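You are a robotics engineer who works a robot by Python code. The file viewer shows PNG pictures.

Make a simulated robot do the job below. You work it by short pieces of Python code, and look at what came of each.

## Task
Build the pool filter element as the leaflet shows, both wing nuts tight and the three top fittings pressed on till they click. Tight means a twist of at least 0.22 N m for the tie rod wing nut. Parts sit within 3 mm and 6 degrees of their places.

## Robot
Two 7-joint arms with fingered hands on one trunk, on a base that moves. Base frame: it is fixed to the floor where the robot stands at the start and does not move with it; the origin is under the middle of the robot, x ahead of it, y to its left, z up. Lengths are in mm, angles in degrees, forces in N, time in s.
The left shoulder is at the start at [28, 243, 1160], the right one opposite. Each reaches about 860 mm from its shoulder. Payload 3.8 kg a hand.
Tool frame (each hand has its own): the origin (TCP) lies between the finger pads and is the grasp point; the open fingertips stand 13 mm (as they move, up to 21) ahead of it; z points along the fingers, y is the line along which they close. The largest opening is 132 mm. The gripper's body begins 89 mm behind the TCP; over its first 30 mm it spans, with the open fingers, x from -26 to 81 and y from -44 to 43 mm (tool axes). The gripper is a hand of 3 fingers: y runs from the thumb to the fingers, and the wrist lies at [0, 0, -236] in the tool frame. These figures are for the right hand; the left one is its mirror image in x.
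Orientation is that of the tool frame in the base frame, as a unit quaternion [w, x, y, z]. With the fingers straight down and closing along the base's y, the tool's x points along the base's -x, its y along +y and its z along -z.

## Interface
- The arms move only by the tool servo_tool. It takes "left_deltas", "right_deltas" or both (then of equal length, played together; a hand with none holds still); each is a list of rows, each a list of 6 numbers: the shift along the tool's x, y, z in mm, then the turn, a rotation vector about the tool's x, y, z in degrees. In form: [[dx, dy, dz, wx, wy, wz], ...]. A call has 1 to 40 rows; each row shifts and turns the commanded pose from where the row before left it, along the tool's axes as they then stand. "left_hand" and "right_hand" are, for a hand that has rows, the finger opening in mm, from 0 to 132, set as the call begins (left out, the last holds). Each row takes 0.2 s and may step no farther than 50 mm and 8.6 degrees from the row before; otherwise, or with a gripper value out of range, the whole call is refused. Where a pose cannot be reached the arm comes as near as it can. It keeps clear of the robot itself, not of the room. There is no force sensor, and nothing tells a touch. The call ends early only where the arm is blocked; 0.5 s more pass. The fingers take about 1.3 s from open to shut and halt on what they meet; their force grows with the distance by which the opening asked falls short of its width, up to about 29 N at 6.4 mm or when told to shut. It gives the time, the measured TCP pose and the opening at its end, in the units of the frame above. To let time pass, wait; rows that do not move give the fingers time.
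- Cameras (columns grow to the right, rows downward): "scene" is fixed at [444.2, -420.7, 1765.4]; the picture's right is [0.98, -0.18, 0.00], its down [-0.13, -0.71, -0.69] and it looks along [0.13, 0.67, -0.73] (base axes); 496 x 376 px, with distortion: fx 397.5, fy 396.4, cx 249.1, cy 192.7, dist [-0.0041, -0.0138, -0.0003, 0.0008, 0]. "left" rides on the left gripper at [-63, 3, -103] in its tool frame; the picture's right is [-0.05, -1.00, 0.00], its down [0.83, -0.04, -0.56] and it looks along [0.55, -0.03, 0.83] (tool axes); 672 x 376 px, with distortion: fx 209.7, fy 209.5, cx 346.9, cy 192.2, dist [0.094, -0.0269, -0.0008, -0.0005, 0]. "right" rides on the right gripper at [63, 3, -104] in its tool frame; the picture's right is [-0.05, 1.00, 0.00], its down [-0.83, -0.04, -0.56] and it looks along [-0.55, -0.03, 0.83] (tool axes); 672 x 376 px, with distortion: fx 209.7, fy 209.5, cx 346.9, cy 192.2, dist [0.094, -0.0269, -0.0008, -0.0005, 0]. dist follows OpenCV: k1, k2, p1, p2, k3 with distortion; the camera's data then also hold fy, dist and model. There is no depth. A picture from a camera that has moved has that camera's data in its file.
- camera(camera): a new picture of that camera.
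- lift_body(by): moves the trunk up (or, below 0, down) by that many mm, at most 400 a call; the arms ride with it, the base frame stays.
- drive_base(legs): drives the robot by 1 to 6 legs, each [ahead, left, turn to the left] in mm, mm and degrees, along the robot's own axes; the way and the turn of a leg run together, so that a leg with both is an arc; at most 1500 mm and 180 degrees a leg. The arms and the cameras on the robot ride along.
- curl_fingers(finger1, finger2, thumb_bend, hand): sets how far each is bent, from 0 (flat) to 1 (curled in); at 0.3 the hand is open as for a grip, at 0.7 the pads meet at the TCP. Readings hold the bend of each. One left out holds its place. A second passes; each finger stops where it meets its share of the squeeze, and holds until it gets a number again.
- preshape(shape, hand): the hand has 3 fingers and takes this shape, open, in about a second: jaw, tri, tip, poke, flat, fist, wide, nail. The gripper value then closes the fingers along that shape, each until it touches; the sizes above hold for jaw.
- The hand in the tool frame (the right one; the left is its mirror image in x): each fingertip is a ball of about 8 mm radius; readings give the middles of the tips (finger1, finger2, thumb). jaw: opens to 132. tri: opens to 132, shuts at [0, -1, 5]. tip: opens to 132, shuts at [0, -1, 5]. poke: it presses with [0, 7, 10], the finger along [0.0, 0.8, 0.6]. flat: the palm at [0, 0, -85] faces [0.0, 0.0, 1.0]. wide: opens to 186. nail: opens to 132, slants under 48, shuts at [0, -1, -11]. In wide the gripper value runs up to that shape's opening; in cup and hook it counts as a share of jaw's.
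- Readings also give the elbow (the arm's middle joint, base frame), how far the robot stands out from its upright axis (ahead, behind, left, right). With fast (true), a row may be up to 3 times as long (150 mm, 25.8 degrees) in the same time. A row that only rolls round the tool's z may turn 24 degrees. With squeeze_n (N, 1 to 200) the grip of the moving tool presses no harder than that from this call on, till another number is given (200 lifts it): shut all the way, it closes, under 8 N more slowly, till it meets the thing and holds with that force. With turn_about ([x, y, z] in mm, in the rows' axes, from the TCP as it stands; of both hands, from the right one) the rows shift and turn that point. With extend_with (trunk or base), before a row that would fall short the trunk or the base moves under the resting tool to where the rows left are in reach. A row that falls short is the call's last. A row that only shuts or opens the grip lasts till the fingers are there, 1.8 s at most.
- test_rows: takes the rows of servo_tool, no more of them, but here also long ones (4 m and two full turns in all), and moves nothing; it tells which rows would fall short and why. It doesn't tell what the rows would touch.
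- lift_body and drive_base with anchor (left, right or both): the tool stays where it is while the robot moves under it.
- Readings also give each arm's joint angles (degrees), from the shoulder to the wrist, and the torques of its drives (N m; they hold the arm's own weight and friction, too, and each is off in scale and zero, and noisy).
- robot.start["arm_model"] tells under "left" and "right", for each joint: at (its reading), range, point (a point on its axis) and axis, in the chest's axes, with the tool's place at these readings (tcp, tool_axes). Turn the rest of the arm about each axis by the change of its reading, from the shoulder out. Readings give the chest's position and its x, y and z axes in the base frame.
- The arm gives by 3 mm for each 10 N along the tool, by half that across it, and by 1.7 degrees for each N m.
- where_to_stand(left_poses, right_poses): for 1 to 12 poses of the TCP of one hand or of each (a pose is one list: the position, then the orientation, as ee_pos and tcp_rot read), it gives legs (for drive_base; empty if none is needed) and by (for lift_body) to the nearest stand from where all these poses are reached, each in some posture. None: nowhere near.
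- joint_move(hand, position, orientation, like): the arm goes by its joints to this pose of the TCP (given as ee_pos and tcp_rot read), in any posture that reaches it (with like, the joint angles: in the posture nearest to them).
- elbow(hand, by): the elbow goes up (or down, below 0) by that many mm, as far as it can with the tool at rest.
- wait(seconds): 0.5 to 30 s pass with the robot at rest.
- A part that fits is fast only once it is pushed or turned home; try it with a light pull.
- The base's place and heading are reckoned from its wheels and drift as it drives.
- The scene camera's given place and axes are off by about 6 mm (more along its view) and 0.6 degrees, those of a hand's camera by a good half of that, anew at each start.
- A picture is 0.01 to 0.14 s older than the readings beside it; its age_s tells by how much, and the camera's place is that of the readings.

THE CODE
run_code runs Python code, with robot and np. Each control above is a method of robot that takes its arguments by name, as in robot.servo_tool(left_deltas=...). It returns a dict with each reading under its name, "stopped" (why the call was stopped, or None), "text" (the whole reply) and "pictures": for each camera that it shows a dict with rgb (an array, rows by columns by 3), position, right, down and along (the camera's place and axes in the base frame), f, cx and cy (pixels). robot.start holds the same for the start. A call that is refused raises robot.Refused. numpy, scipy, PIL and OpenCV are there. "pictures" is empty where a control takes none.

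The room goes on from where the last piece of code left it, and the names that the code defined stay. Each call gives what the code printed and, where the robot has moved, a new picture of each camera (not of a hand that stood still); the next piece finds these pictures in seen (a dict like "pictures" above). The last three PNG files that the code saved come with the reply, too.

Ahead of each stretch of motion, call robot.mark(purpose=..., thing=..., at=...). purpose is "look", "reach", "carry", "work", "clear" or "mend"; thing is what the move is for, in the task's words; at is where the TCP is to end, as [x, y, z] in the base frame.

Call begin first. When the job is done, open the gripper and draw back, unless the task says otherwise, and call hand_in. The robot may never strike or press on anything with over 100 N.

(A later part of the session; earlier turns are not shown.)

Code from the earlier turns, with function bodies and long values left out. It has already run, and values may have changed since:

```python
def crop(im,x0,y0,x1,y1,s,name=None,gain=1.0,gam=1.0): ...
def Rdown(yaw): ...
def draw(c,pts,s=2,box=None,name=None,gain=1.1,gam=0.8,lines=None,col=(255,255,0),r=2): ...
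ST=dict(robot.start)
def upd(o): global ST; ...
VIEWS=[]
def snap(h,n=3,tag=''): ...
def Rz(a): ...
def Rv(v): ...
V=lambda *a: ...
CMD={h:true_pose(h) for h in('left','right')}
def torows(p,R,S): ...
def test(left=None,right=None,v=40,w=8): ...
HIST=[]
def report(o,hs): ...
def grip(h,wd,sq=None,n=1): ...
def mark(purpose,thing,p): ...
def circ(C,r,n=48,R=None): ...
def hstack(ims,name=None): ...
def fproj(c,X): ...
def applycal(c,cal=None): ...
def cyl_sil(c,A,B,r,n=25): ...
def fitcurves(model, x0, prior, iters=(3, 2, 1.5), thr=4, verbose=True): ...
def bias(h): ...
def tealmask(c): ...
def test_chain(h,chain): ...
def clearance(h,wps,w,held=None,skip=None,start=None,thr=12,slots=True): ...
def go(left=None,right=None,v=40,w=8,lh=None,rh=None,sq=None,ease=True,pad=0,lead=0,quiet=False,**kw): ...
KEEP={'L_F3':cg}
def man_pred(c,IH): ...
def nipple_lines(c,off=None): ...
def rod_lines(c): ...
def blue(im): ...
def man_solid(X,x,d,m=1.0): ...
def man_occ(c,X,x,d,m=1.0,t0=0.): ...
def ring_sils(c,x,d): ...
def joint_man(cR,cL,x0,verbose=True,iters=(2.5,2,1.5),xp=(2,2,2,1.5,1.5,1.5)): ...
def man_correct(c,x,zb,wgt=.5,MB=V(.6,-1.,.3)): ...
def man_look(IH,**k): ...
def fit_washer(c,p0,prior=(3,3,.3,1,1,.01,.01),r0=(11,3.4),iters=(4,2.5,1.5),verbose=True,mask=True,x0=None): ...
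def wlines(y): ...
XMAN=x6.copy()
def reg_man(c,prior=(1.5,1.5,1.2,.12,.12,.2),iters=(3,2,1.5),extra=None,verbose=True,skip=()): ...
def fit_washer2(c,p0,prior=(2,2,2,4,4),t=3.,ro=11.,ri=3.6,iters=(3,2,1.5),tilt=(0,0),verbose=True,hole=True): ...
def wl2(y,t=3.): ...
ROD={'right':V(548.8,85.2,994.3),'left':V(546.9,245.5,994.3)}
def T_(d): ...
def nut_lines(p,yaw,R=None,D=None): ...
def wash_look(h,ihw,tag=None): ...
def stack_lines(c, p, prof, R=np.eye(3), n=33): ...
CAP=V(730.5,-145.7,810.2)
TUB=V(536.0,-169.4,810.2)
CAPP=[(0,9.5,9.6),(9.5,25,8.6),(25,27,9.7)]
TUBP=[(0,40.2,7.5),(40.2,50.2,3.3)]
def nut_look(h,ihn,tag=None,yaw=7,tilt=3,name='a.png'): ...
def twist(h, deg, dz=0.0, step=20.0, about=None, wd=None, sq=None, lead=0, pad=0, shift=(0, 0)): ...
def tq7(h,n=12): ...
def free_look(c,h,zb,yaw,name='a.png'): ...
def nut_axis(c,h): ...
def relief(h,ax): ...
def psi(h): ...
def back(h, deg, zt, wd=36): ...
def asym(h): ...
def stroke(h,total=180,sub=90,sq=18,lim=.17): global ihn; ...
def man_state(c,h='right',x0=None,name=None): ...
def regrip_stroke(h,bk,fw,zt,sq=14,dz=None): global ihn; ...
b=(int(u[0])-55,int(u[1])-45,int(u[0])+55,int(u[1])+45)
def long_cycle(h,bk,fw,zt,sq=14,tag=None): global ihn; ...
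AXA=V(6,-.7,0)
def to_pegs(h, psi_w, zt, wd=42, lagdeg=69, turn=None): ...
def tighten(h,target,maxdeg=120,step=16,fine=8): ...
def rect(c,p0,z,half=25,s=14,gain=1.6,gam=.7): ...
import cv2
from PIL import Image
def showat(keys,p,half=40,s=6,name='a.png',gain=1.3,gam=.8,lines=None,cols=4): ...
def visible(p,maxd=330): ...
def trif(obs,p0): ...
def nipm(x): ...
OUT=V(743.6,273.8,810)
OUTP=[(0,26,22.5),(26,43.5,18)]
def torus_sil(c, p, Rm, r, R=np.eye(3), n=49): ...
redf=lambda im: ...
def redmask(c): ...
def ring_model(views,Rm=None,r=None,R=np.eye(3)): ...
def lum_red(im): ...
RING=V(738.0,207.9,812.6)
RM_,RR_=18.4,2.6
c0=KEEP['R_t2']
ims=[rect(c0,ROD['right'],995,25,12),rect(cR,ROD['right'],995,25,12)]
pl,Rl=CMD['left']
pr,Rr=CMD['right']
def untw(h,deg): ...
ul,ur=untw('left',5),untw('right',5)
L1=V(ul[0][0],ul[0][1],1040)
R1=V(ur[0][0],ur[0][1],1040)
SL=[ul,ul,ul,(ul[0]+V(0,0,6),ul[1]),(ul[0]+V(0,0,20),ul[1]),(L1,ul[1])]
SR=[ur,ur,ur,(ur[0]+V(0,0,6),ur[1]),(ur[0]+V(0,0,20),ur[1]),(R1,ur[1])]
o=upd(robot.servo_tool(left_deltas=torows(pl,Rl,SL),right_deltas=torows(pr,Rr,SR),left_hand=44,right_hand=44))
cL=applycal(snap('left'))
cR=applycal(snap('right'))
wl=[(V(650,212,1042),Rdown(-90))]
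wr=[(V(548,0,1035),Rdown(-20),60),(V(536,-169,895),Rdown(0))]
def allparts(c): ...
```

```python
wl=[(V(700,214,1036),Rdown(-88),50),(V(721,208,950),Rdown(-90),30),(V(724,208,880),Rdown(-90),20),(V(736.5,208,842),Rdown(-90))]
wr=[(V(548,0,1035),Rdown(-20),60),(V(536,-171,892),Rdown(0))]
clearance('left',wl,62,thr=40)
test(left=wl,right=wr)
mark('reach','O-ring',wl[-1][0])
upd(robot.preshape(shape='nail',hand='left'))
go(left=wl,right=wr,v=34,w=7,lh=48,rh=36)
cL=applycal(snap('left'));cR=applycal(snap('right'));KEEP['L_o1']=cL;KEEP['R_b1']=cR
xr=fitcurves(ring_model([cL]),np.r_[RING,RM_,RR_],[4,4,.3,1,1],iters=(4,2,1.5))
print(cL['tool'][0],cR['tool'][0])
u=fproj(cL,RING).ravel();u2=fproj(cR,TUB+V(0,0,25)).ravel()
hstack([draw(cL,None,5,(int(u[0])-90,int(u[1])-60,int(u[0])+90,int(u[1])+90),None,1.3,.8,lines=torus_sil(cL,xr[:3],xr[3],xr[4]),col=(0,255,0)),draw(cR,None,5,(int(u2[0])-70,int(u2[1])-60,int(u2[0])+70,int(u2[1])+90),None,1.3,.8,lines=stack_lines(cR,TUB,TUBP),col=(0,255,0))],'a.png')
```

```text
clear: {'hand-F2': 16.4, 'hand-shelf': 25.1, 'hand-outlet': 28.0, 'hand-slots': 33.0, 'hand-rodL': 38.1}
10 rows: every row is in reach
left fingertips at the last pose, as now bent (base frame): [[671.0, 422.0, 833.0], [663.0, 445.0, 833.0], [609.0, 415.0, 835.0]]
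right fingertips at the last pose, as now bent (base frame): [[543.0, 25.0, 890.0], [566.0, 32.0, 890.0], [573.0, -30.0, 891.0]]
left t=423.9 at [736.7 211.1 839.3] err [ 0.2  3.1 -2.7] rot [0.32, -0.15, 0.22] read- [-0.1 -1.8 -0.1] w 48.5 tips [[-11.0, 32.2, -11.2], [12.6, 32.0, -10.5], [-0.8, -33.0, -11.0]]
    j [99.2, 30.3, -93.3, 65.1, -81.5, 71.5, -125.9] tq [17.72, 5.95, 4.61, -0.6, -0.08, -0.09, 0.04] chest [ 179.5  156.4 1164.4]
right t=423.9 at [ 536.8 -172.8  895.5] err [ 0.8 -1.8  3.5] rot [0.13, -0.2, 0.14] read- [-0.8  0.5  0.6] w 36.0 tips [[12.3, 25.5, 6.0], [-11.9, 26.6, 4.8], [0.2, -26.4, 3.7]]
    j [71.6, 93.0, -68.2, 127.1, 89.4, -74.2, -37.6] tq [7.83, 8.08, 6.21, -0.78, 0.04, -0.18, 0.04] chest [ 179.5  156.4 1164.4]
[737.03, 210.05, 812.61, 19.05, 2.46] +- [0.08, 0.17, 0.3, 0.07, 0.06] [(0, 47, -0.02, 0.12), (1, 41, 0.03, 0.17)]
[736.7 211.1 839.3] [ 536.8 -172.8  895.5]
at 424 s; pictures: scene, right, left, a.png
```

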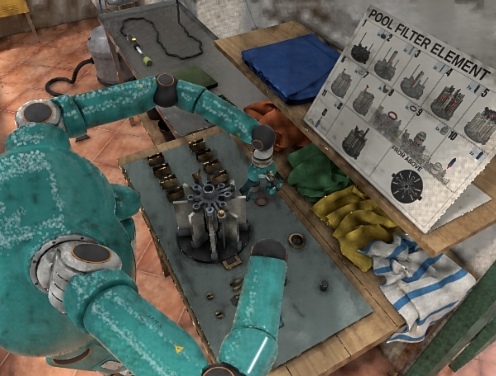

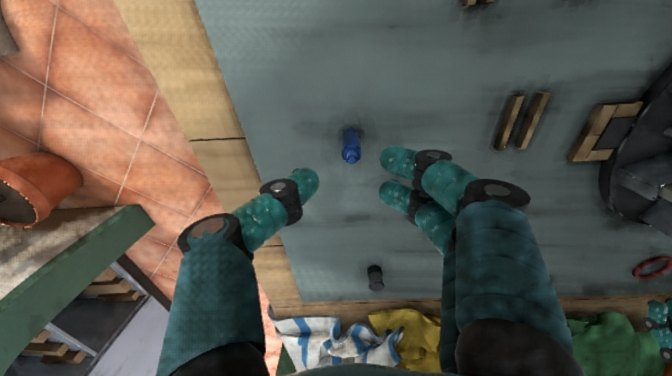

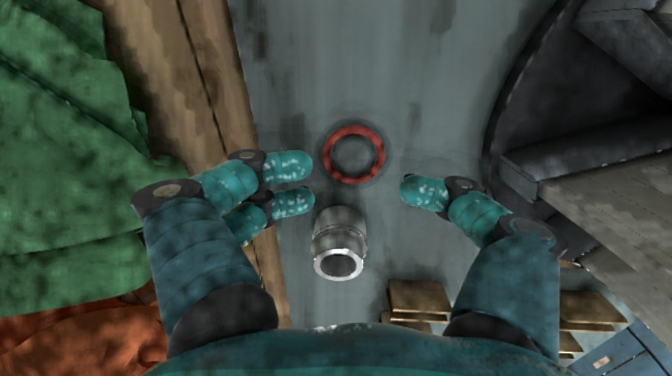

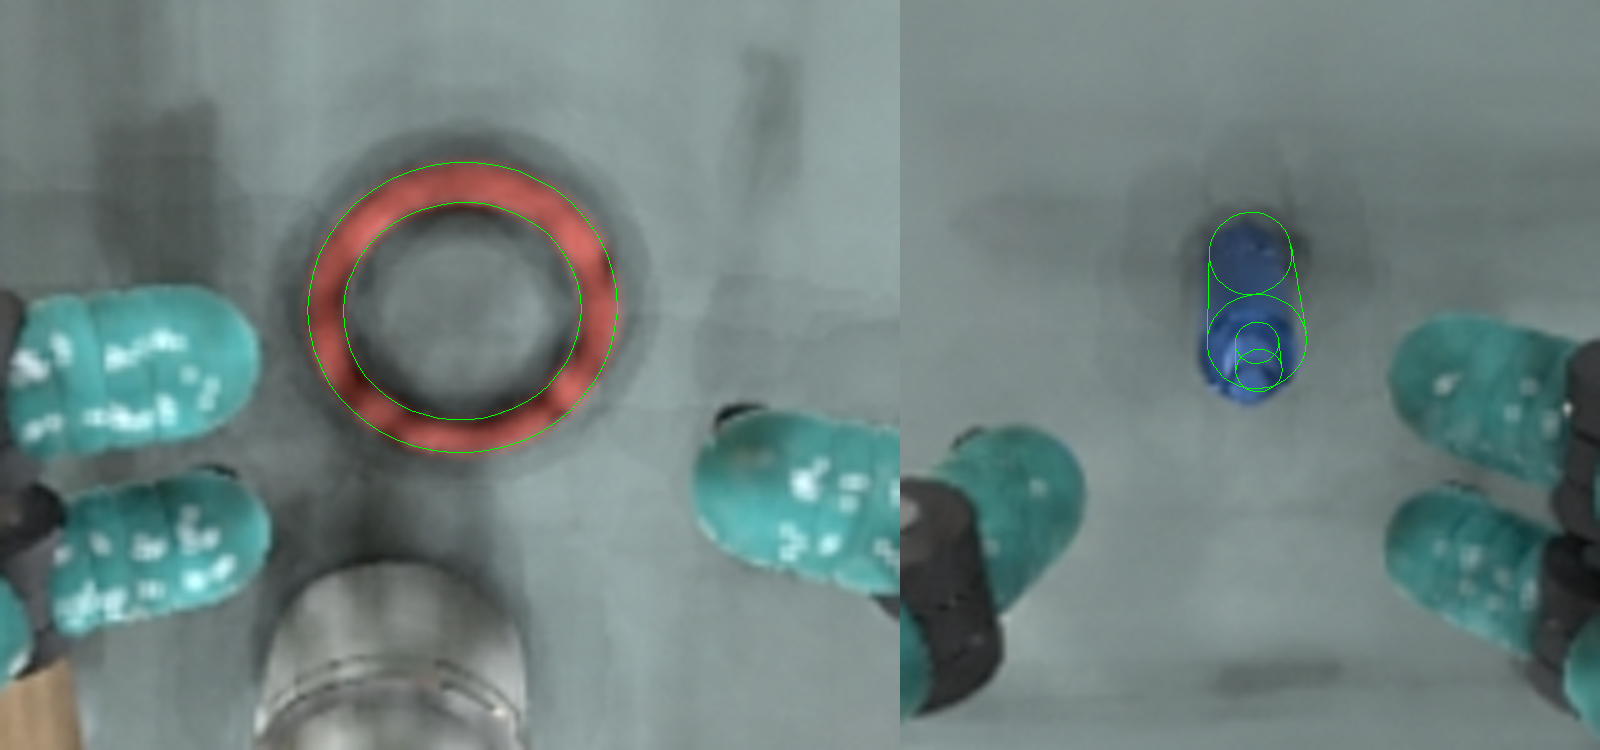

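```python
for h,p,R,pm,Rm,cm in HIST:
    if p[2]<835 and (h=='left' or p[2]<815): print(h,np.round(p,1),'err',np.round(p-cm[0],1),'read',np.round(pm-p,1))
print([np.round(p-cm[0],1).tolist() for h,p,R,pm,Rm,cm in HIST if h=='left'][-16:])
print([np.round(p-cm[0],1).tolist() for h,p,R,pm,Rm,cm in HIST if h=='right'][-16:])
showat(['L_w2e','L_w2f','L_w2g','L_w2h'],KEEP['L_w2h']['tool'][0],60,4,'a.png',1.3,.8,cols=4)
```

```text
right [ 667.3 -237.1  809.4] err [ 1.9 -0.7  6.3] read [-1.2 -0.5 -2. ]
right [ 667.3 -236.6  807.3] err [ 1.9 -0.2  1.3] read [-1.  -1.4  0.5]
left [467.2 314.5 826.3] err [-1.9  0.1  1.1] read [ 1.1  0.2 -1.1]
left [467.3 314.9 807.5] err [-1.8  0.8  3.6] read [ 0.6 -0.7  0.8]
left [465.3 315.  808.5] err [-3.8  1.   3.6] read [-0.1 -1.   0.6]
left [476.  313.1 809.1] err [0.4 0.  2.1] read [ 0.3  0.8 -0.2]
left [475.  313.8 809.9] err [-0.6  0.7  2.5] read [-1.5  0.4 -1.5]
left [479.7 315.3 810. ] err [-0.4  2.3  0.1] read [ 0.2 -1.5 -0.8]
left [746.8 363.3 827.1] err [0.1 1.5 0.9] read [ 0.4  0.6 -0.4]
left [745.7 361.5 827. ] err [-0.7  1.1  1.3] read [-0.3  0.3 -1. ]
[[2.2, 1.9, -2.0], [-0.1, 0.6, -0.9], [3.5, 0.8, -1.5], [1.6, 1.8, -2.6], [0.4, 1.0, -2.5], [1.5, 2.2, -2.0], [1.0, 2.7, -3.0], [1.1, 1.3, -2.2], [0.9, 0.9, -1.3], [2.6, 1.2, -3.0], [1.1, 2.3, -1.8], [1.3, 1.9, -2.7], [1.0, 1.1, -1.9], [0.5, 3.0, -2.0], [0.6, 3.0, -3.1], [0.2, 3.1, -2.7]]
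[[3.4, -0.6, 1.0], [0.1, -1.9, 1.4], [1.3, -1.7, 2.1], [1.9, 0.3, 2.4], [1.1, -0.6, 2.3], [2.2, -0.7, 2.6], [1.8, 0.6, 2.8], [1.6, 1.0, 3.4], [1.4, -0.1, 2.3], [1.4, 0.3, 2.6], [0.9, -0.1, 3.6], [1.4, -0.3, 1.6], [2.2, -0.4, 2.5], [1.7, -0.5, 2.8], [2.1, 2.0, 3.5], [0.8, -1.8, 3.5]]
at 424 s; pictures: a.png
```

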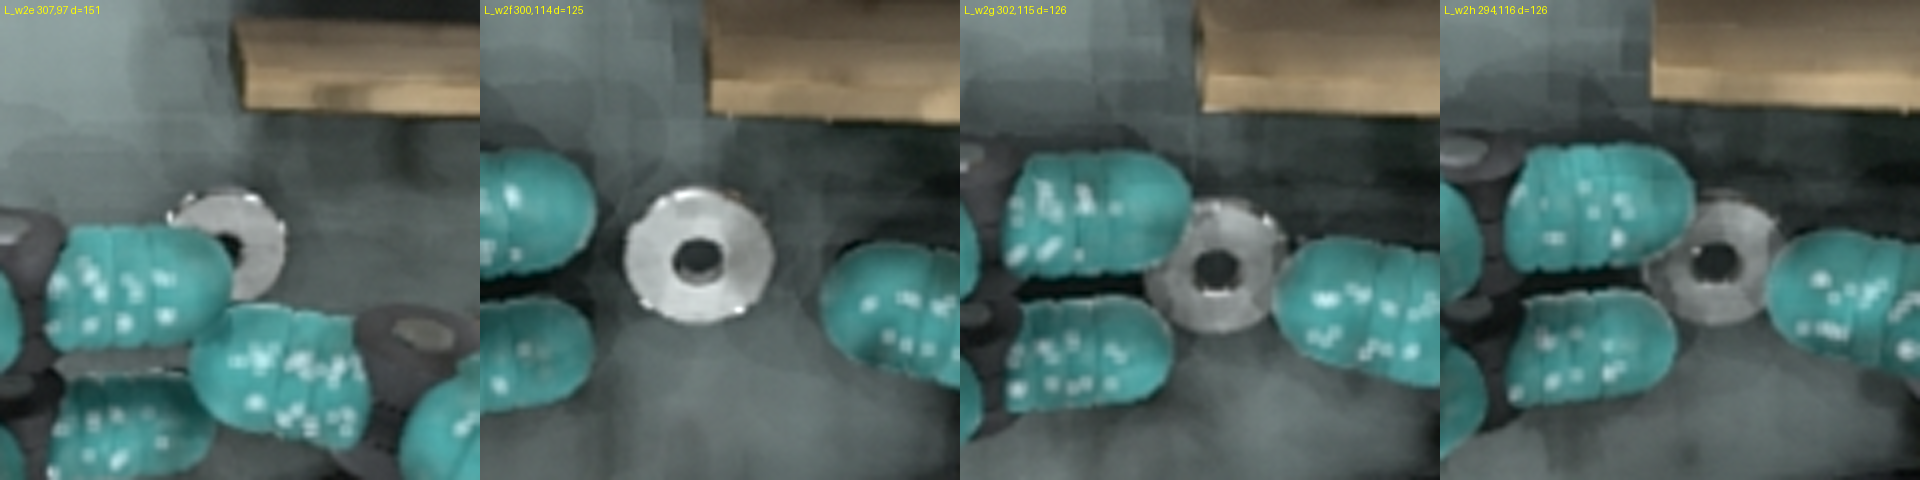

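```python
bluef=lambda im:(im[...,2]*1.0-im[...,0]*.5-im[...,1]*.9)
def outline(c,p,prof,R=np.eye(3),n=49):
    # the visible outer outline of a stack of cylinders, as curves with a keep mask and the outward normal's sign
    from matplotlib.path import Path
    return None
def hullmask(c,p,prof,R):
    Hs=[]
    for z0,z1,r in prof:
        U=np.vstack([fproj(c,circ(p+R[:,2]*z0,r,49,R)),fproj(c,circ(p+R[:,2]*z1,r,49,R))]).astype(np.float32);Hs.append(cv2.convexHull(U))
    return Hs
def sil_model(c,p,prof,R=np.eye(3),fn=None,sign=0,mask=None,thr=4,keepf=None,cache=None):
    # sign=+1: fn is higher inside the body
    out=[];j=0
    if cache is not None and 'k' in cache: K=cache['k']
    else: K=None;Hs=hullmask(c,p,prof,R);KK=[]
    for i,(z0,z1,r) in enumerate(prof):
        A=p+R[:,2]*z0;B=p+R[:,2]*z1
        for L in cyl_sil(c,A,B,r,max(5,int((z1-z0)/1.5)))+[circ(A,r,37,R),circ(B,r,37,R)]:
            if K is None:
                U=fproj(c,L);ins=np.array([max(cv2.pointPolygonTest(H,(float(u[0]),float(u[1])),True) for H in Hs) for u in U]);kp=ins<.25
                if keepf is not None: kp&=keepf(L)
                T=np.gradient(U,axis=0);N=np.c_[T[:,1],-T[:,0]];ctr=fproj(c,(A+B)/2).ravel() if len(L)!=37 else U[:-1].mean(0)
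                sg=1 if ((U-ctr)*N).sum()>0 else -1;KK.append((kp,sg))
            else: kp,sg=K[j]
            j+=1;out.append((c,L,dict(fn=fn,sign=-sg*sign,mask=mask,thr=thr,keep=kp,tang=.7)))
    if K is None and cache is not None: cache['k']=KK
    return out
c=KEEP['R_b1'];ch={}
xt=fitcurves(lambda x:sil_model(c,V(x[0],x[1],810.2),[(0,x[2],x[3]),(x[2],x[2]+10,3.3)],fn=bluef,sign=1,cache=ch),[537.5,-170.3,40.2,7.5],[3,3,1.5,.5],iters=(3,2,1.5))
TUBn=V(xt[0],xt[1],810.2)
u2=fproj(c,TUB+V(0,0,25)).ravel();b=(int(u2[0])-25,int(u2[1])-30,int(u2[0])+25,int(u2[1])+30)
hstack([draw(c,None,14,b,None,1.5,.8,lines=stack_lines(c,TUBn,[(0,xt[2],xt[3]),(xt[2],xt[2]+10,3.3)]),col=(0,255,0)),crop(c['rgb'],*b,14,None,1.7,.8)],'a.png')
for r in visible(TUB+V(0,0,25),420)[:12]: print(r)
```

```text
Traceback (most recent call last):
  File "code186", line 29, in <module>
    xt=fitcurves(lambda x:sil_model(c,V(x[0],x[1],810.2),[(0,x[2],x[3]),(x[2],x[2]+10,3.3)],fn=bluef,sign=1,cache=ch),[537.5,-170.3,40.2,7.5],[3,3,1.5,.5],iters=(3,2,1.5))
  File "code21", line 14, in fitcurves
    if keep is not None and len(idx): m=keep[idx];uv,idx=uv[m],idx[m]
                                        ~~~~^^^^^
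IndexError: index 26 is out of bounds for axis 0 with size 26
at 424 s; pictures: none, as the robot has not moved
```

```python
def sil_model(c,p,prof,R=np.eye(3),fn=None,sign=0,mask=None,thr=4,keepf=None,cache=None):
    out=[];j=0
    if cache is not None and 'k' in cache: K=cache['k']
    else: K=None;Hs=hullmask(c,p,prof,R);KK=[]
    for i,(z0,z1,r) in enumerate(prof):
        A=p+R[:,2]*z0;B=p+R[:,2]*z1
        if K is None: n=max(5,min(30,int((z1-z0)/1.5)))
        else: n=len(K[j][0])
        for L in cyl_sil(c,A,B,r,n)+[circ(A,r,37,R),circ(B,r,37,R)]:
            if K is None:
                U=fproj(c,L);ins=np.array([max(cv2.pointPolygonTest(H,(float(u[0]),float(u[1])),True) for H in Hs) for u in U]);kp=ins<.25
                if keepf is not None: kp&=keepf(L)
                T=np.gradient(U,axis=0);N=np.c_[T[:,1],-T[:,0]];ctr=fproj(c,(A+B)/2).ravel() if len(L)!=37 else U[:-1].mean(0)
                sg=1 if ((U-ctr)*N).sum()>0 else -1;KK.append((kp,sg))
            else: kp,sg=K[j]
            j+=1;out.append((c,L,dict(fn=fn,sign=-sg*sign,mask=mask,thr=thr,keep=kp,tang=.7)))
    if K is None and cache is not None: cache['k']=KK
    return out
_fc=fitcurves
def fitc(model,x0,prior,iters=(3,2,1.5),verbose=True):
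    import io,contextlib,warnings
    f=io.StringIO()
    with contextlib.redirect_stdout(f),warnings.catch_warnings():
        warnings.simplefilter('ignore');x=_fc(model,x0,prior,iters=iters)
    if verbose: print(f.getvalue().split('[(')[0])
    return x
c=KEEP['R_b1'];ch={}
xt=fitc(lambda x:sil_model(c,V(x[0],x[1],810.2),[(0,x[2],x[3]),(x[2],x[2]+10,3.3)],fn=bluef,sign=1,cache=ch),[537.5,-170.3,40.2,7.5],[3,3,1.5,.5],iters=(3,2,1.5))
TUBn=V(xt[0],xt[1],810.2)
u2=fproj(c,TUB+V(0,0,25)).ravel();b=(int(u2[0])-25,int(u2[1])-30,int(u2[0])+25,int(u2[1])+30)
hstack([draw(c,None,14,b,None,1.5,.8,lines=stack_lines(c,TUBn,[(0,xt[2],xt[3]),(xt[2],xt[2]+10,3.3)]),col=(0,255,0)),crop(c['rgb'],*b,14,None,1.7,.8)],'a.png')
for r in visible(TUB+V(0,0,25),420)[:12]: print(r)
```

```text
[537.74, -170.78, 40.7, 7.36] +- [0.25, 0.07, 0.62, 0.09] 
(129, 'R_man1', [472.0, 87.0], [597.0, -180.0, 949.0])
(129, 'R_man2', [473.0, 87.0], [597.0, -180.0, 948.0])
(176, 'R_b1', [352.0, 144.0], [473.0, -171.0, 999.0])
(284, 'R_park', [398.0, 39.0], [588.0, -160.0, 1115.0])
(361, 'R_n1x', [604.0, 17.0], [608.0, 62.0, 1103.0])
(362, 'R_n1v0', [92.0, 43.0], [487.0, 73.0, 1099.0])
(363, 'R_n1j', [602.0, 36.0], [611.0, 66.0, 1101.0])
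(364, 'R_n1g', [603.0, 22.0], [609.0, 66.0, 1104.0])
(365, 'R_n1y', [597.0, 37.0], [609.0, 68.0, 1102.0])
(366, 'R_n1f', [602.0, 22.0], [608.0, 66.0, 1106.0])
(368, 'R_w1g', [117.0, 110.0], [487.0, 89.0, 1093.0])
(370, 'R_n1e', [597.0, 22.0], [608.0, 67.0, 1110.0])
at 424 s; pictures: a.png
```

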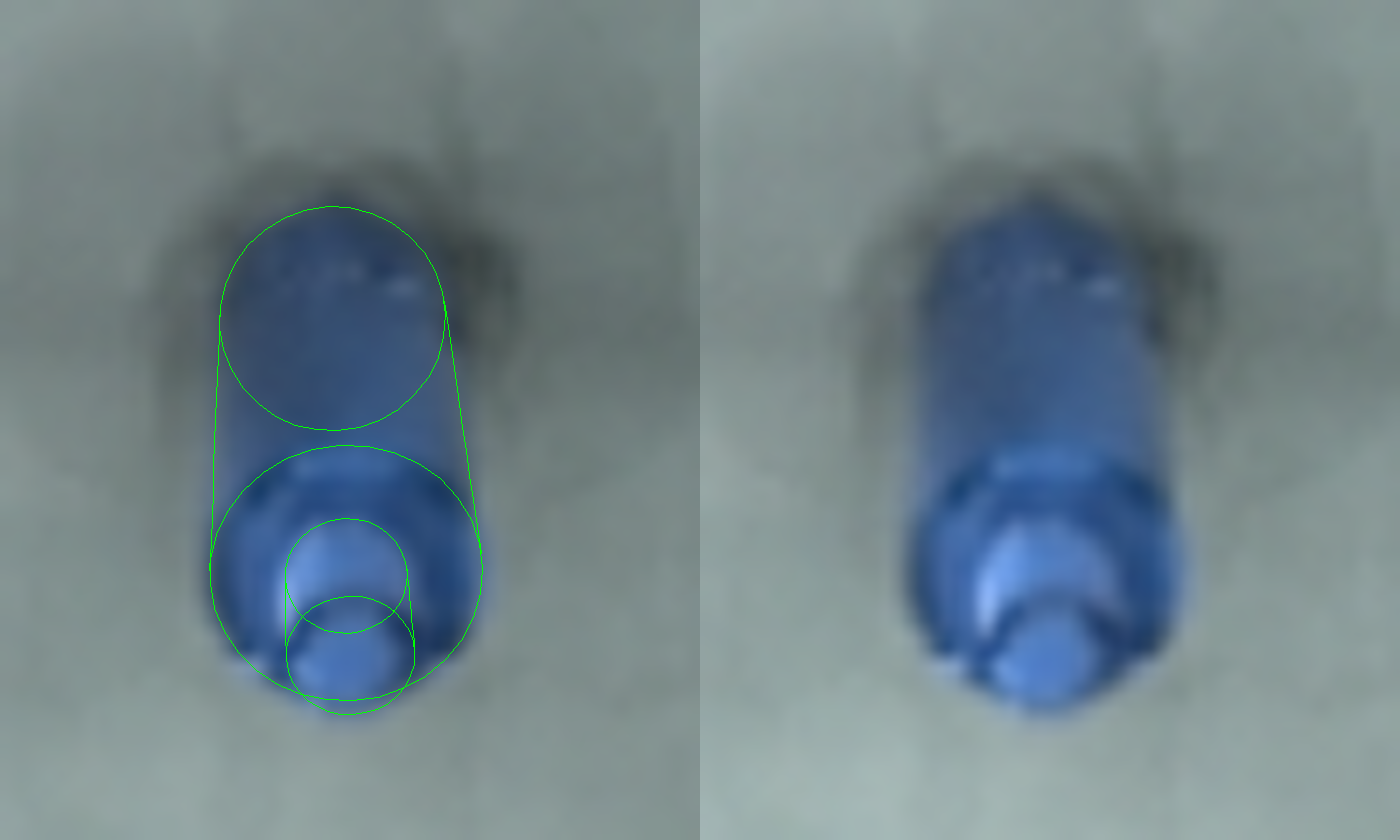

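```python
TUB=TUBn;TUBP=[(0,40.4,7.4),(40.4,50.4,3.3)]
RING=V(737.03,210.05,812.6);RM_,RR_=19.05,2.46
b_=bias('left');tgt=V(RING[0]-1.3,RING[1],808.3)
mark('reach','O-ring',tgt)
go(left=[(tgt-V(.3,2.6,-2.5),Rdown(-90))],v=13)
cL=applycal(snap('left'));KEEP['L_o2']=cL
xr=fitc(ring_model([cL],RM_,RR_),np.r_[RING,RM_,RR_],[4,4,3,.01,.01],iters=(4,2,1.5))
def intool(c,p): return (np.array(p)-c['tool'][0])@c['tool'][1]
print('ring in tool',intool(cL,xr[:3]))
u=fproj(cL,RING).ravel()
draw(cL,None,6,(int(u[0])-110,int(u[1])-60,int(u[0])+110,int(u[1])+60),'a.png',1.3,.8,lines=torus_sil(cL,xr[:3],RM_,RR_),col=(0,255,0))
```

```text
left t=425.2 at [735.9 211.1 811. ] err [0.5 3.6 0.2] rot [0.36, -0.2, 0.34] read- [-1.7  1.4 -2.4] w 48.2 tips [[-11.0, 32.2, -11.2], [12.6, 32.0, -10.5], [0.4, -32.7, -12.5]]
    j [96.6, 28.6, -94.1, 63.0, -83.0, 69.3, -126.4] tq [16.15, 4.84, 3.77, -0.01, 0.07, -0.06, 0.03] chest [ 179.   156.5 1164.5]
[737.29, 209.26, 813.76, 19.05, 2.46] +- [0.08, 0.17, 0.3, 0.01, 0.01] 
ring in tool [-1.8  1.4 -2.8]
at 425 s; pictures: scene, left, a.png
```

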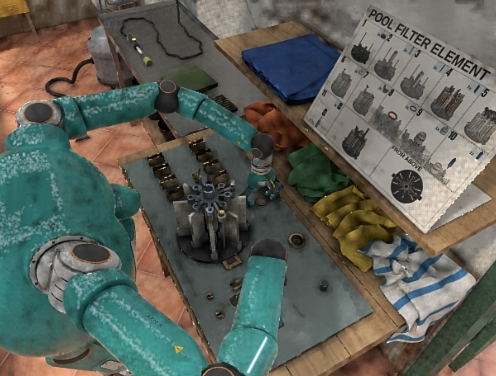

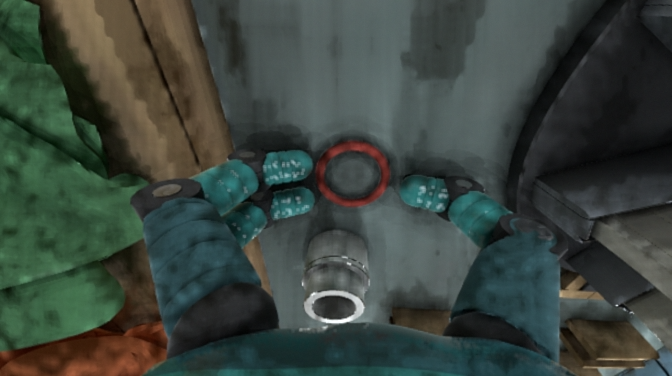

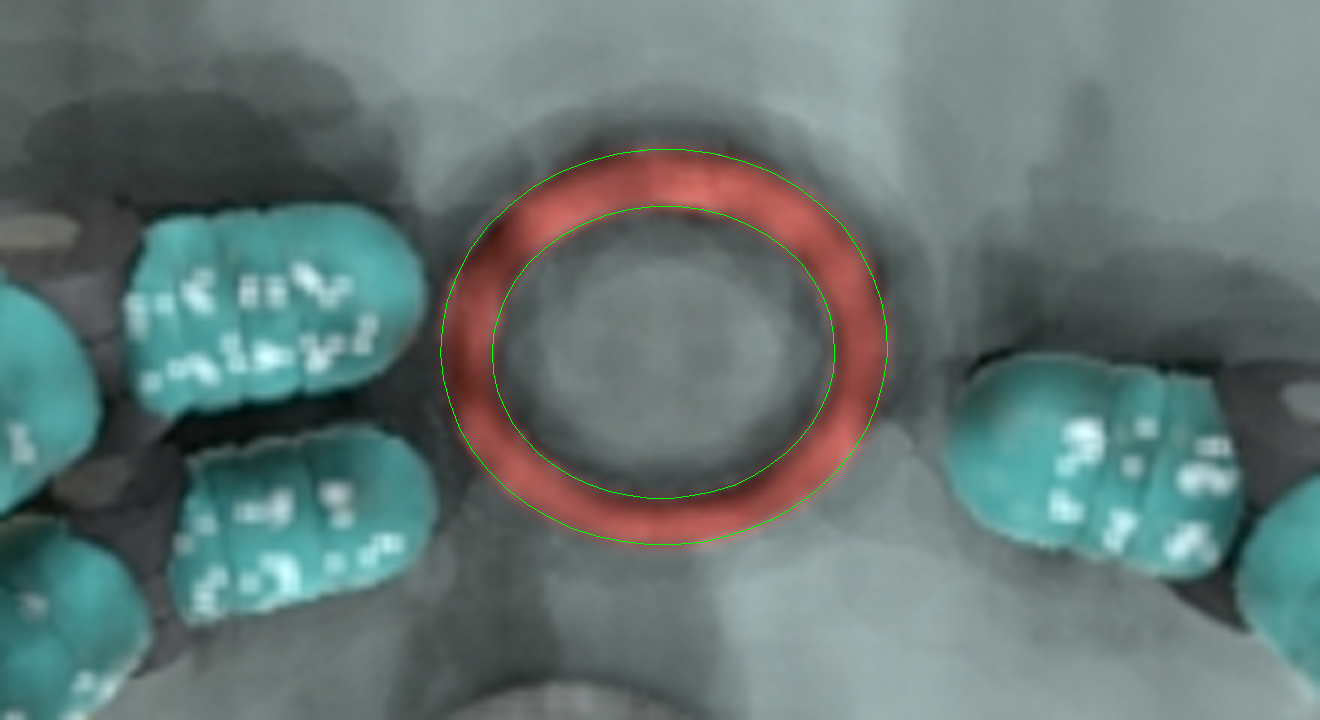

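```python
grip('left',0,sq=5,n=6)
cL=applycal(snap('left'));KEEP['L_o3']=cL
def ring_fit(c,p0,tilt=(0,0),prior=(3,3,2,6,6),keepf=None,iters=(3,2,1.5)):
    mk=tealmask(c)
    def m(x):
        out=[];Ls=torus_sil(c,x[:3],RM_,RR_,Rv(V(x[3],x[4],0)))
        for j,L in enumerate(Ls):
            U=fproj(c,L);T=np.gradient(U,axis=0);N=np.c_[T[:,1],-T[:,0]];sg=1 if ((U-U.mean(0))*N).sum()>0 else -1
            o=dict(fn=lum_red,sign=(-sg if j==0 else sg),tang=.8,thr=6,mask=mk)
            if keepf: o['keep']=keepf(L)
            out.append((c,L,o))
        return out
    return fitc(m,np.r_[p0,tilt],prior,iters=iters)
xr=ring_fit(cL,xr[:3]);print('ring in tool',intool(cL,xr[:3]))
draw(cL,None,6,(int(u[0])-110,int(u[1])-60,int(u[0])+110,int(u[1])+60),'a.png',1.3,.8,lines=torus_sil(cL,xr[:3],RM_,RR_,Rv(V(xr[3],xr[4],0))),col=(0,255,0))
```

```text
left t=426.9 at [735.7 210.9 810.6] err [ 0.2  3.4 -0.2] rot [0.34, -0.18, 0.35] read- [-1.7  1.4 -2.4] w 34.0 tips [[-12.0, 24.5, -11.0], [12.5, 24.0, -11.1], [0.2, -27.2, -11.4]]
    j [96.6, 28.6, -94.1, 63.2, -83.0, 69.2, -126.3] tq [17.08, 4.61, 3.91, -0.15, 0.08, 0.04, -0.01] chest [ 179.3  156.4 1164.4]
[734.86, 209.81, 813.31, 0.56, 0.1] +- [0.11, 0.34, 0.66, 0.92, 0.85] 
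ring in tool [-1.  -0.8 -2.8]
at 427 s; pictures: scene, left, a.png
```

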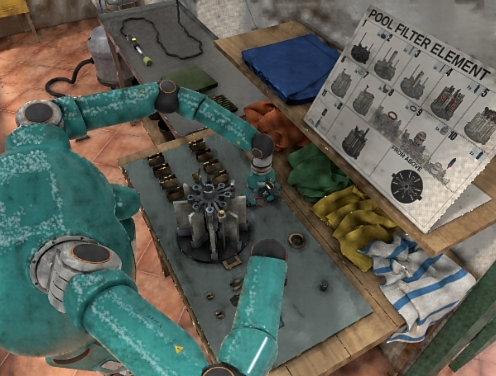

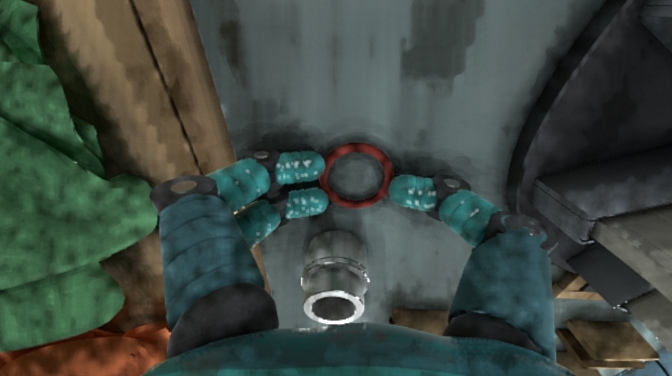

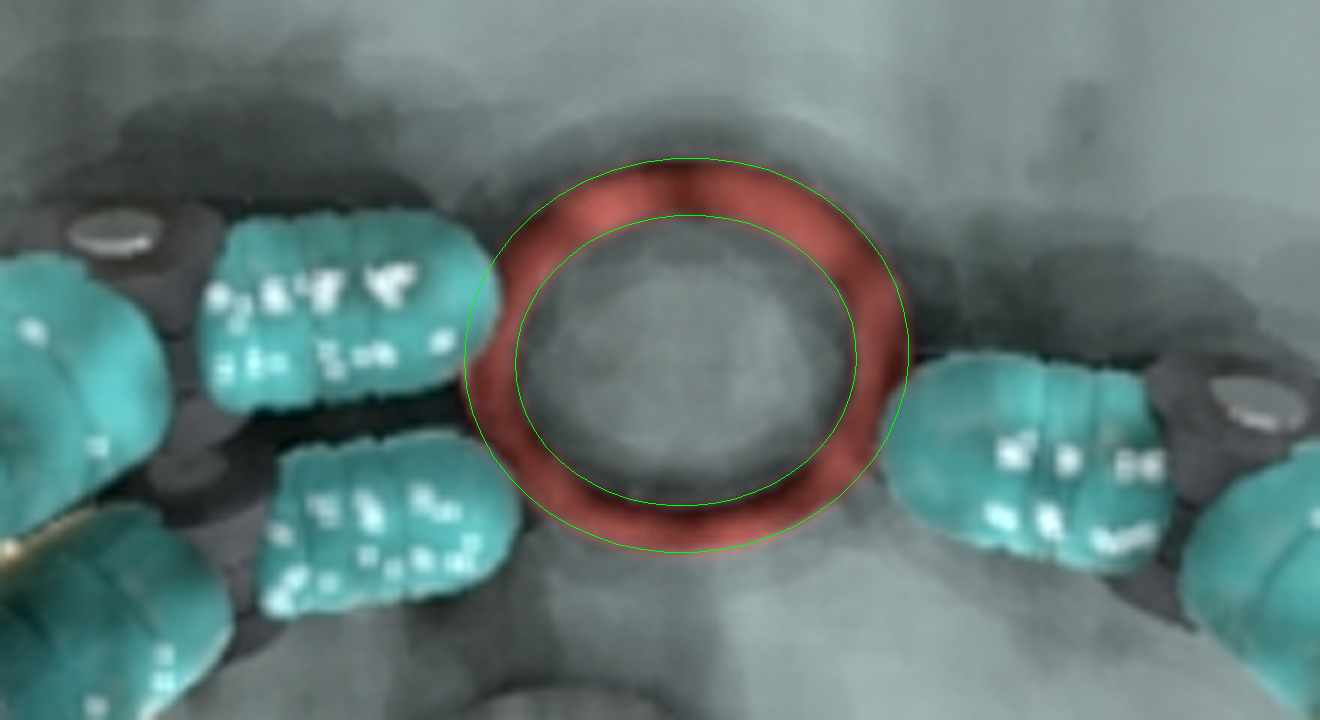

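```python
ih_ring=intool(cL,xr[:3])
mark('carry','O-ring',V(XMAN[0],XMAN[1],978))
p,R=CMD['left']
go(left=[(p+V(0,0,24),R)],v=8,ease=False)
cL=applycal(snap('left'));KEEP['L_o4']=cL
xr=ring_fit(cL,cL['tool'][0]+cL['tool'][1]@ih_ring);print('ring in tool',intool(cL,xr[:3]))
draw(cL,None,6,(int(u[0])-110,int(u[1])-60,int(u[0])+110,int(u[1])+60),'a.png',1.3,.8,lines=torus_sil(cL,xr[:3],RM_,RR_,Rv(V(xr[3],xr[4],0))),col=(0,255,0))
```

```text
left t=428.0 at [736.  210.3 834.5] err [ 0.6  2.9 -0.3] rot [0.38, -0.3, 0.26] read- [-1.3 -0.6 -2.5] w 30.7 tips [[-10.8, 22.3, -11.8], [12.5, 20.8, -11.6], [-0.2, -23.6, -13.8]]
    j [98.7, 30.1, -93.2, 65.1, -82.1, 71.1, -125.6] tq [18.21, 5.49, 4.68, -0.43, -0.01, 0.1, 0.02] chest [ 179.5  156.4 1164.4]
[734.25, 209.9, 837.62, -0.43, 0.67] +- [1.01, 1.74, 1.92, 5.93, 5.84] 
ring in tool [-0.3 -1.9 -3. ]
at 428 s; pictures: scene, left, a.png
```

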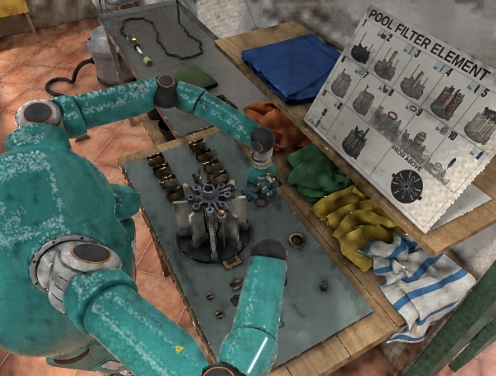

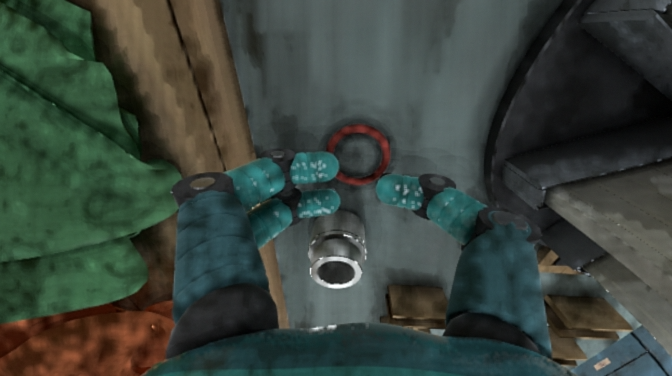

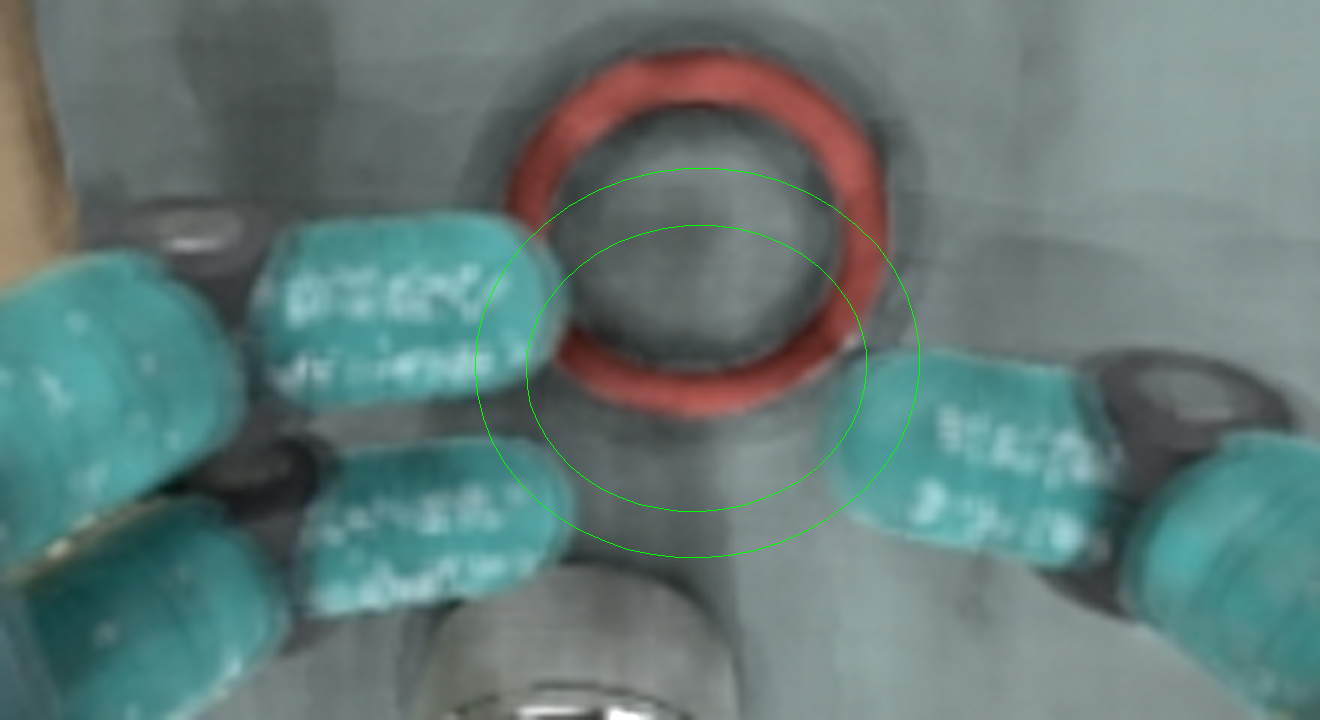

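```python
o=robot.camera(camera='left');print({k:v for k,v in o.items() if k.startswith('left_') or k=='time'})
upd(o)
cL=applycal(snap('left'));KEEP['L_o5']=cL
xr=ring_fit(cL,V(734.8,210,812.8),prior=(4,4,.3,.1,.1),iters=(4,2,1.5));print(cL['tool'][0])
draw(cL,None,6,(int(u[0])-110,int(u[1])-60,int(u[0])+110,int(u[1])+60),'a.png',1.3,.8,lines=torus_sil(cL,xr[:3],RM_,RR_),col=(0,255,0))
# side views of the nail-shaped hand from the other cameras
cR=applycal(snap('right'))
crop(cR['rgb'],600,230,672,376,8,'b.png',1.8,.7)
print([ (k,np.round(c['tool'][0]).tolist()) for k,c in KEEP.items() if k.startswith(('R_w1','L_w2'))])
```

```text
{}
[733.92, 206.84, 812.83, 0.0, 0.0] +- [0.11, 0.14, 0.29, 0.1, 0.1] 
[736.1 210.3 834.5]
[('R_w1a', [667.0, -237.0, 899.0]), ('R_w1b', [667.0, -239.0, 846.0]), ('R_w1c', [667.0, -237.0, 809.0]), ('R_w1d', [667.0, -237.0, 807.0]), ('R_w1e', [666.0, -236.0, 838.0]), ('R_w1f', [551.0, 87.0, 998.0]), ('R_w1g', [551.0, 87.0, 988.0]), ('R_w1h', [552.0, 85.0, 1015.0]), ('L_w2a', [467.0, 318.0, 896.0]), ('L_w2b', [467.0, 314.0, 826.0]), ('L_w2c', [467.0, 315.0, 807.0]), ('L_w2e', [469.0, 315.0, 837.0]), ('L_w2f', [476.0, 313.0, 809.0]), ('L_w2g', [475.0, 314.0, 810.0]), ('L_w2h', [480.0, 315.0, 810.0]), ('L_w2i', [480.0, 314.0, 839.0]), ('L_w2j', [542.0, 246.0, 1000.0]), ('L_w2k', [543.0, 245.0, 989.0]), ('L_w2l', [546.0, 247.0, 1018.0])]
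at 429 s; pictures: a.png, b.png
```

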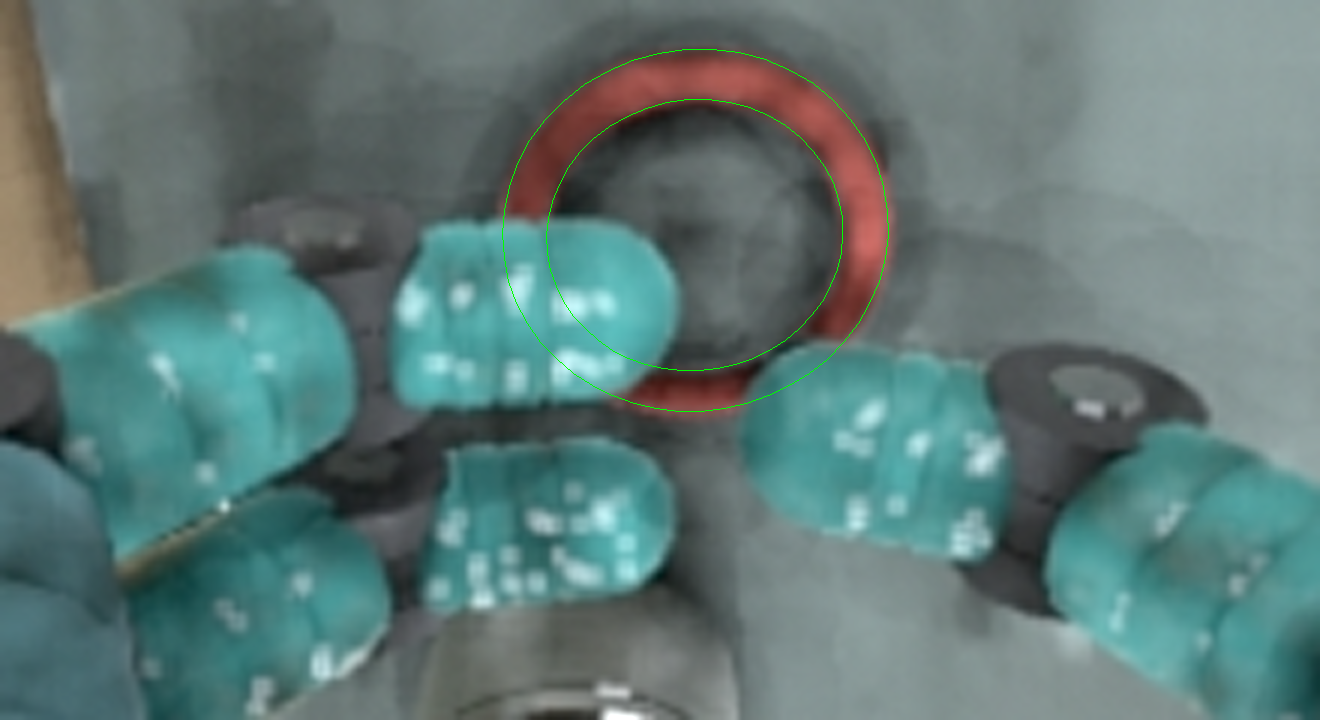

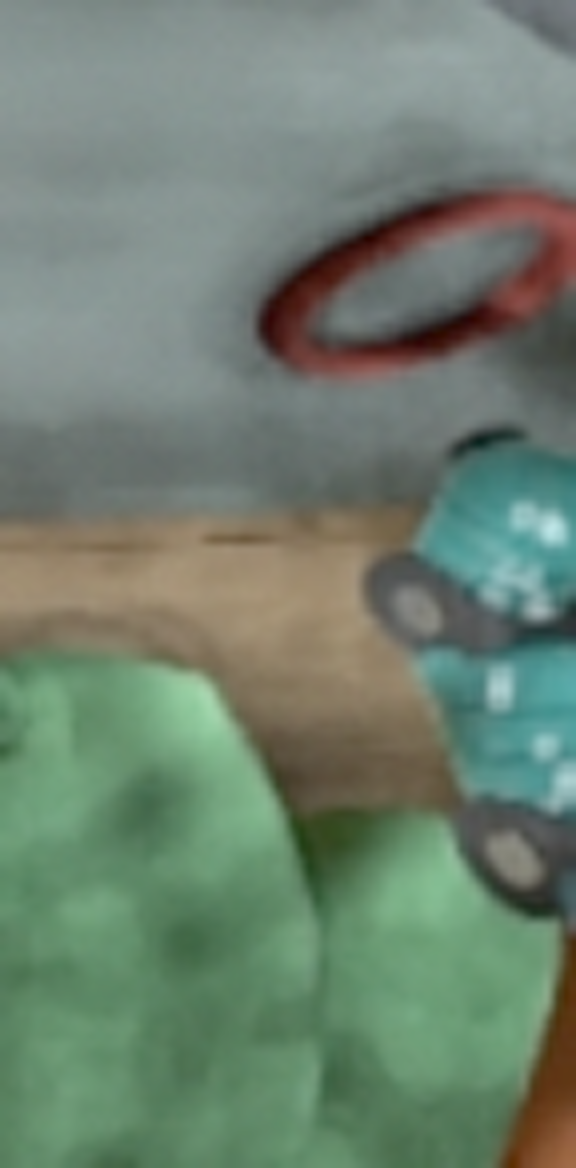

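```python
RING=V(733.92,206.84,812.8)
for k in ['R_w1f','R_w1g','L_w2j','L_w2k','L_w2l']:
    t=KEEP[k]['t'];print(k,t,[(c['id'],c['name'],c['t']) for c in VIEWS if abs(c['t']-t)<.3])
def bigcrop(c,p,hw,hh,s,gain=1.5,gam=.7,lines=None):
    u=fproj(c,np.array(p,float)).ravel();x0=int(np.clip(u[0]-hw,0,672-2*hw));y0=int(np.clip(u[1]-hh,0,376-2*hh))
    return draw(c,None,s,(x0,y0,x0+2*hw,y0+2*hh),None,gain,gam,lines=lines,col=(255,255,0))
c=KEEP['L_o1'];p,R=c['tool']
tips=np.array([[-11.0, 32.2, -11.2], [12.6, 32.0, -10.5], [-0.8, -33.0, -11.0]])
def sph(c,P,r):
    d=P-c['position'];d/=np.linalg.norm(d);a=np.cross(d,V(0,0,1));a/=np.linalg.norm(a);b=np.cross(d,a);return circ(P,r,33,np.c_[a,b,d])
def naillines(c,tips,ahead=5,low=10.7,hw=5):
    p,R=c['tool'];L=[]
    for t in tips:
        sg=-np.sign(t[1]);L.append(sph(c,p+R@t,8.3))
        Q=np.array([t+V(x,sg*y,low) for x,y in((-hw,ahead),(hw,ahead),(hw,-6),(-hw,-6),(-hw,ahead))]);L.append(p+Q@R.T)
    return L
I=bigcrop(c,p+R@V(0,0,-8),90,40,9,1.4,.7,naillines(c,tips));I2=bigcrop(c,p+R@V(0,0,-8),90,40,9,1.6,.6)
Image.fromarray(np.vstack([np.array(I),np.array(I2)])).save('a.png')
```

```text
R_w1f 166.2 [(134, 'right', 166.2)]
R_w1g 167.2 [(135, 'right', 167.2)]
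L_w2j 191.5 [(146, 'left', 191.5)]
L_w2k 192.5 [(147, 'left', 192.5)]
L_w2l 195.7 [(148, 'left', 195.7)]
at 429 s; pictures: a.png
```

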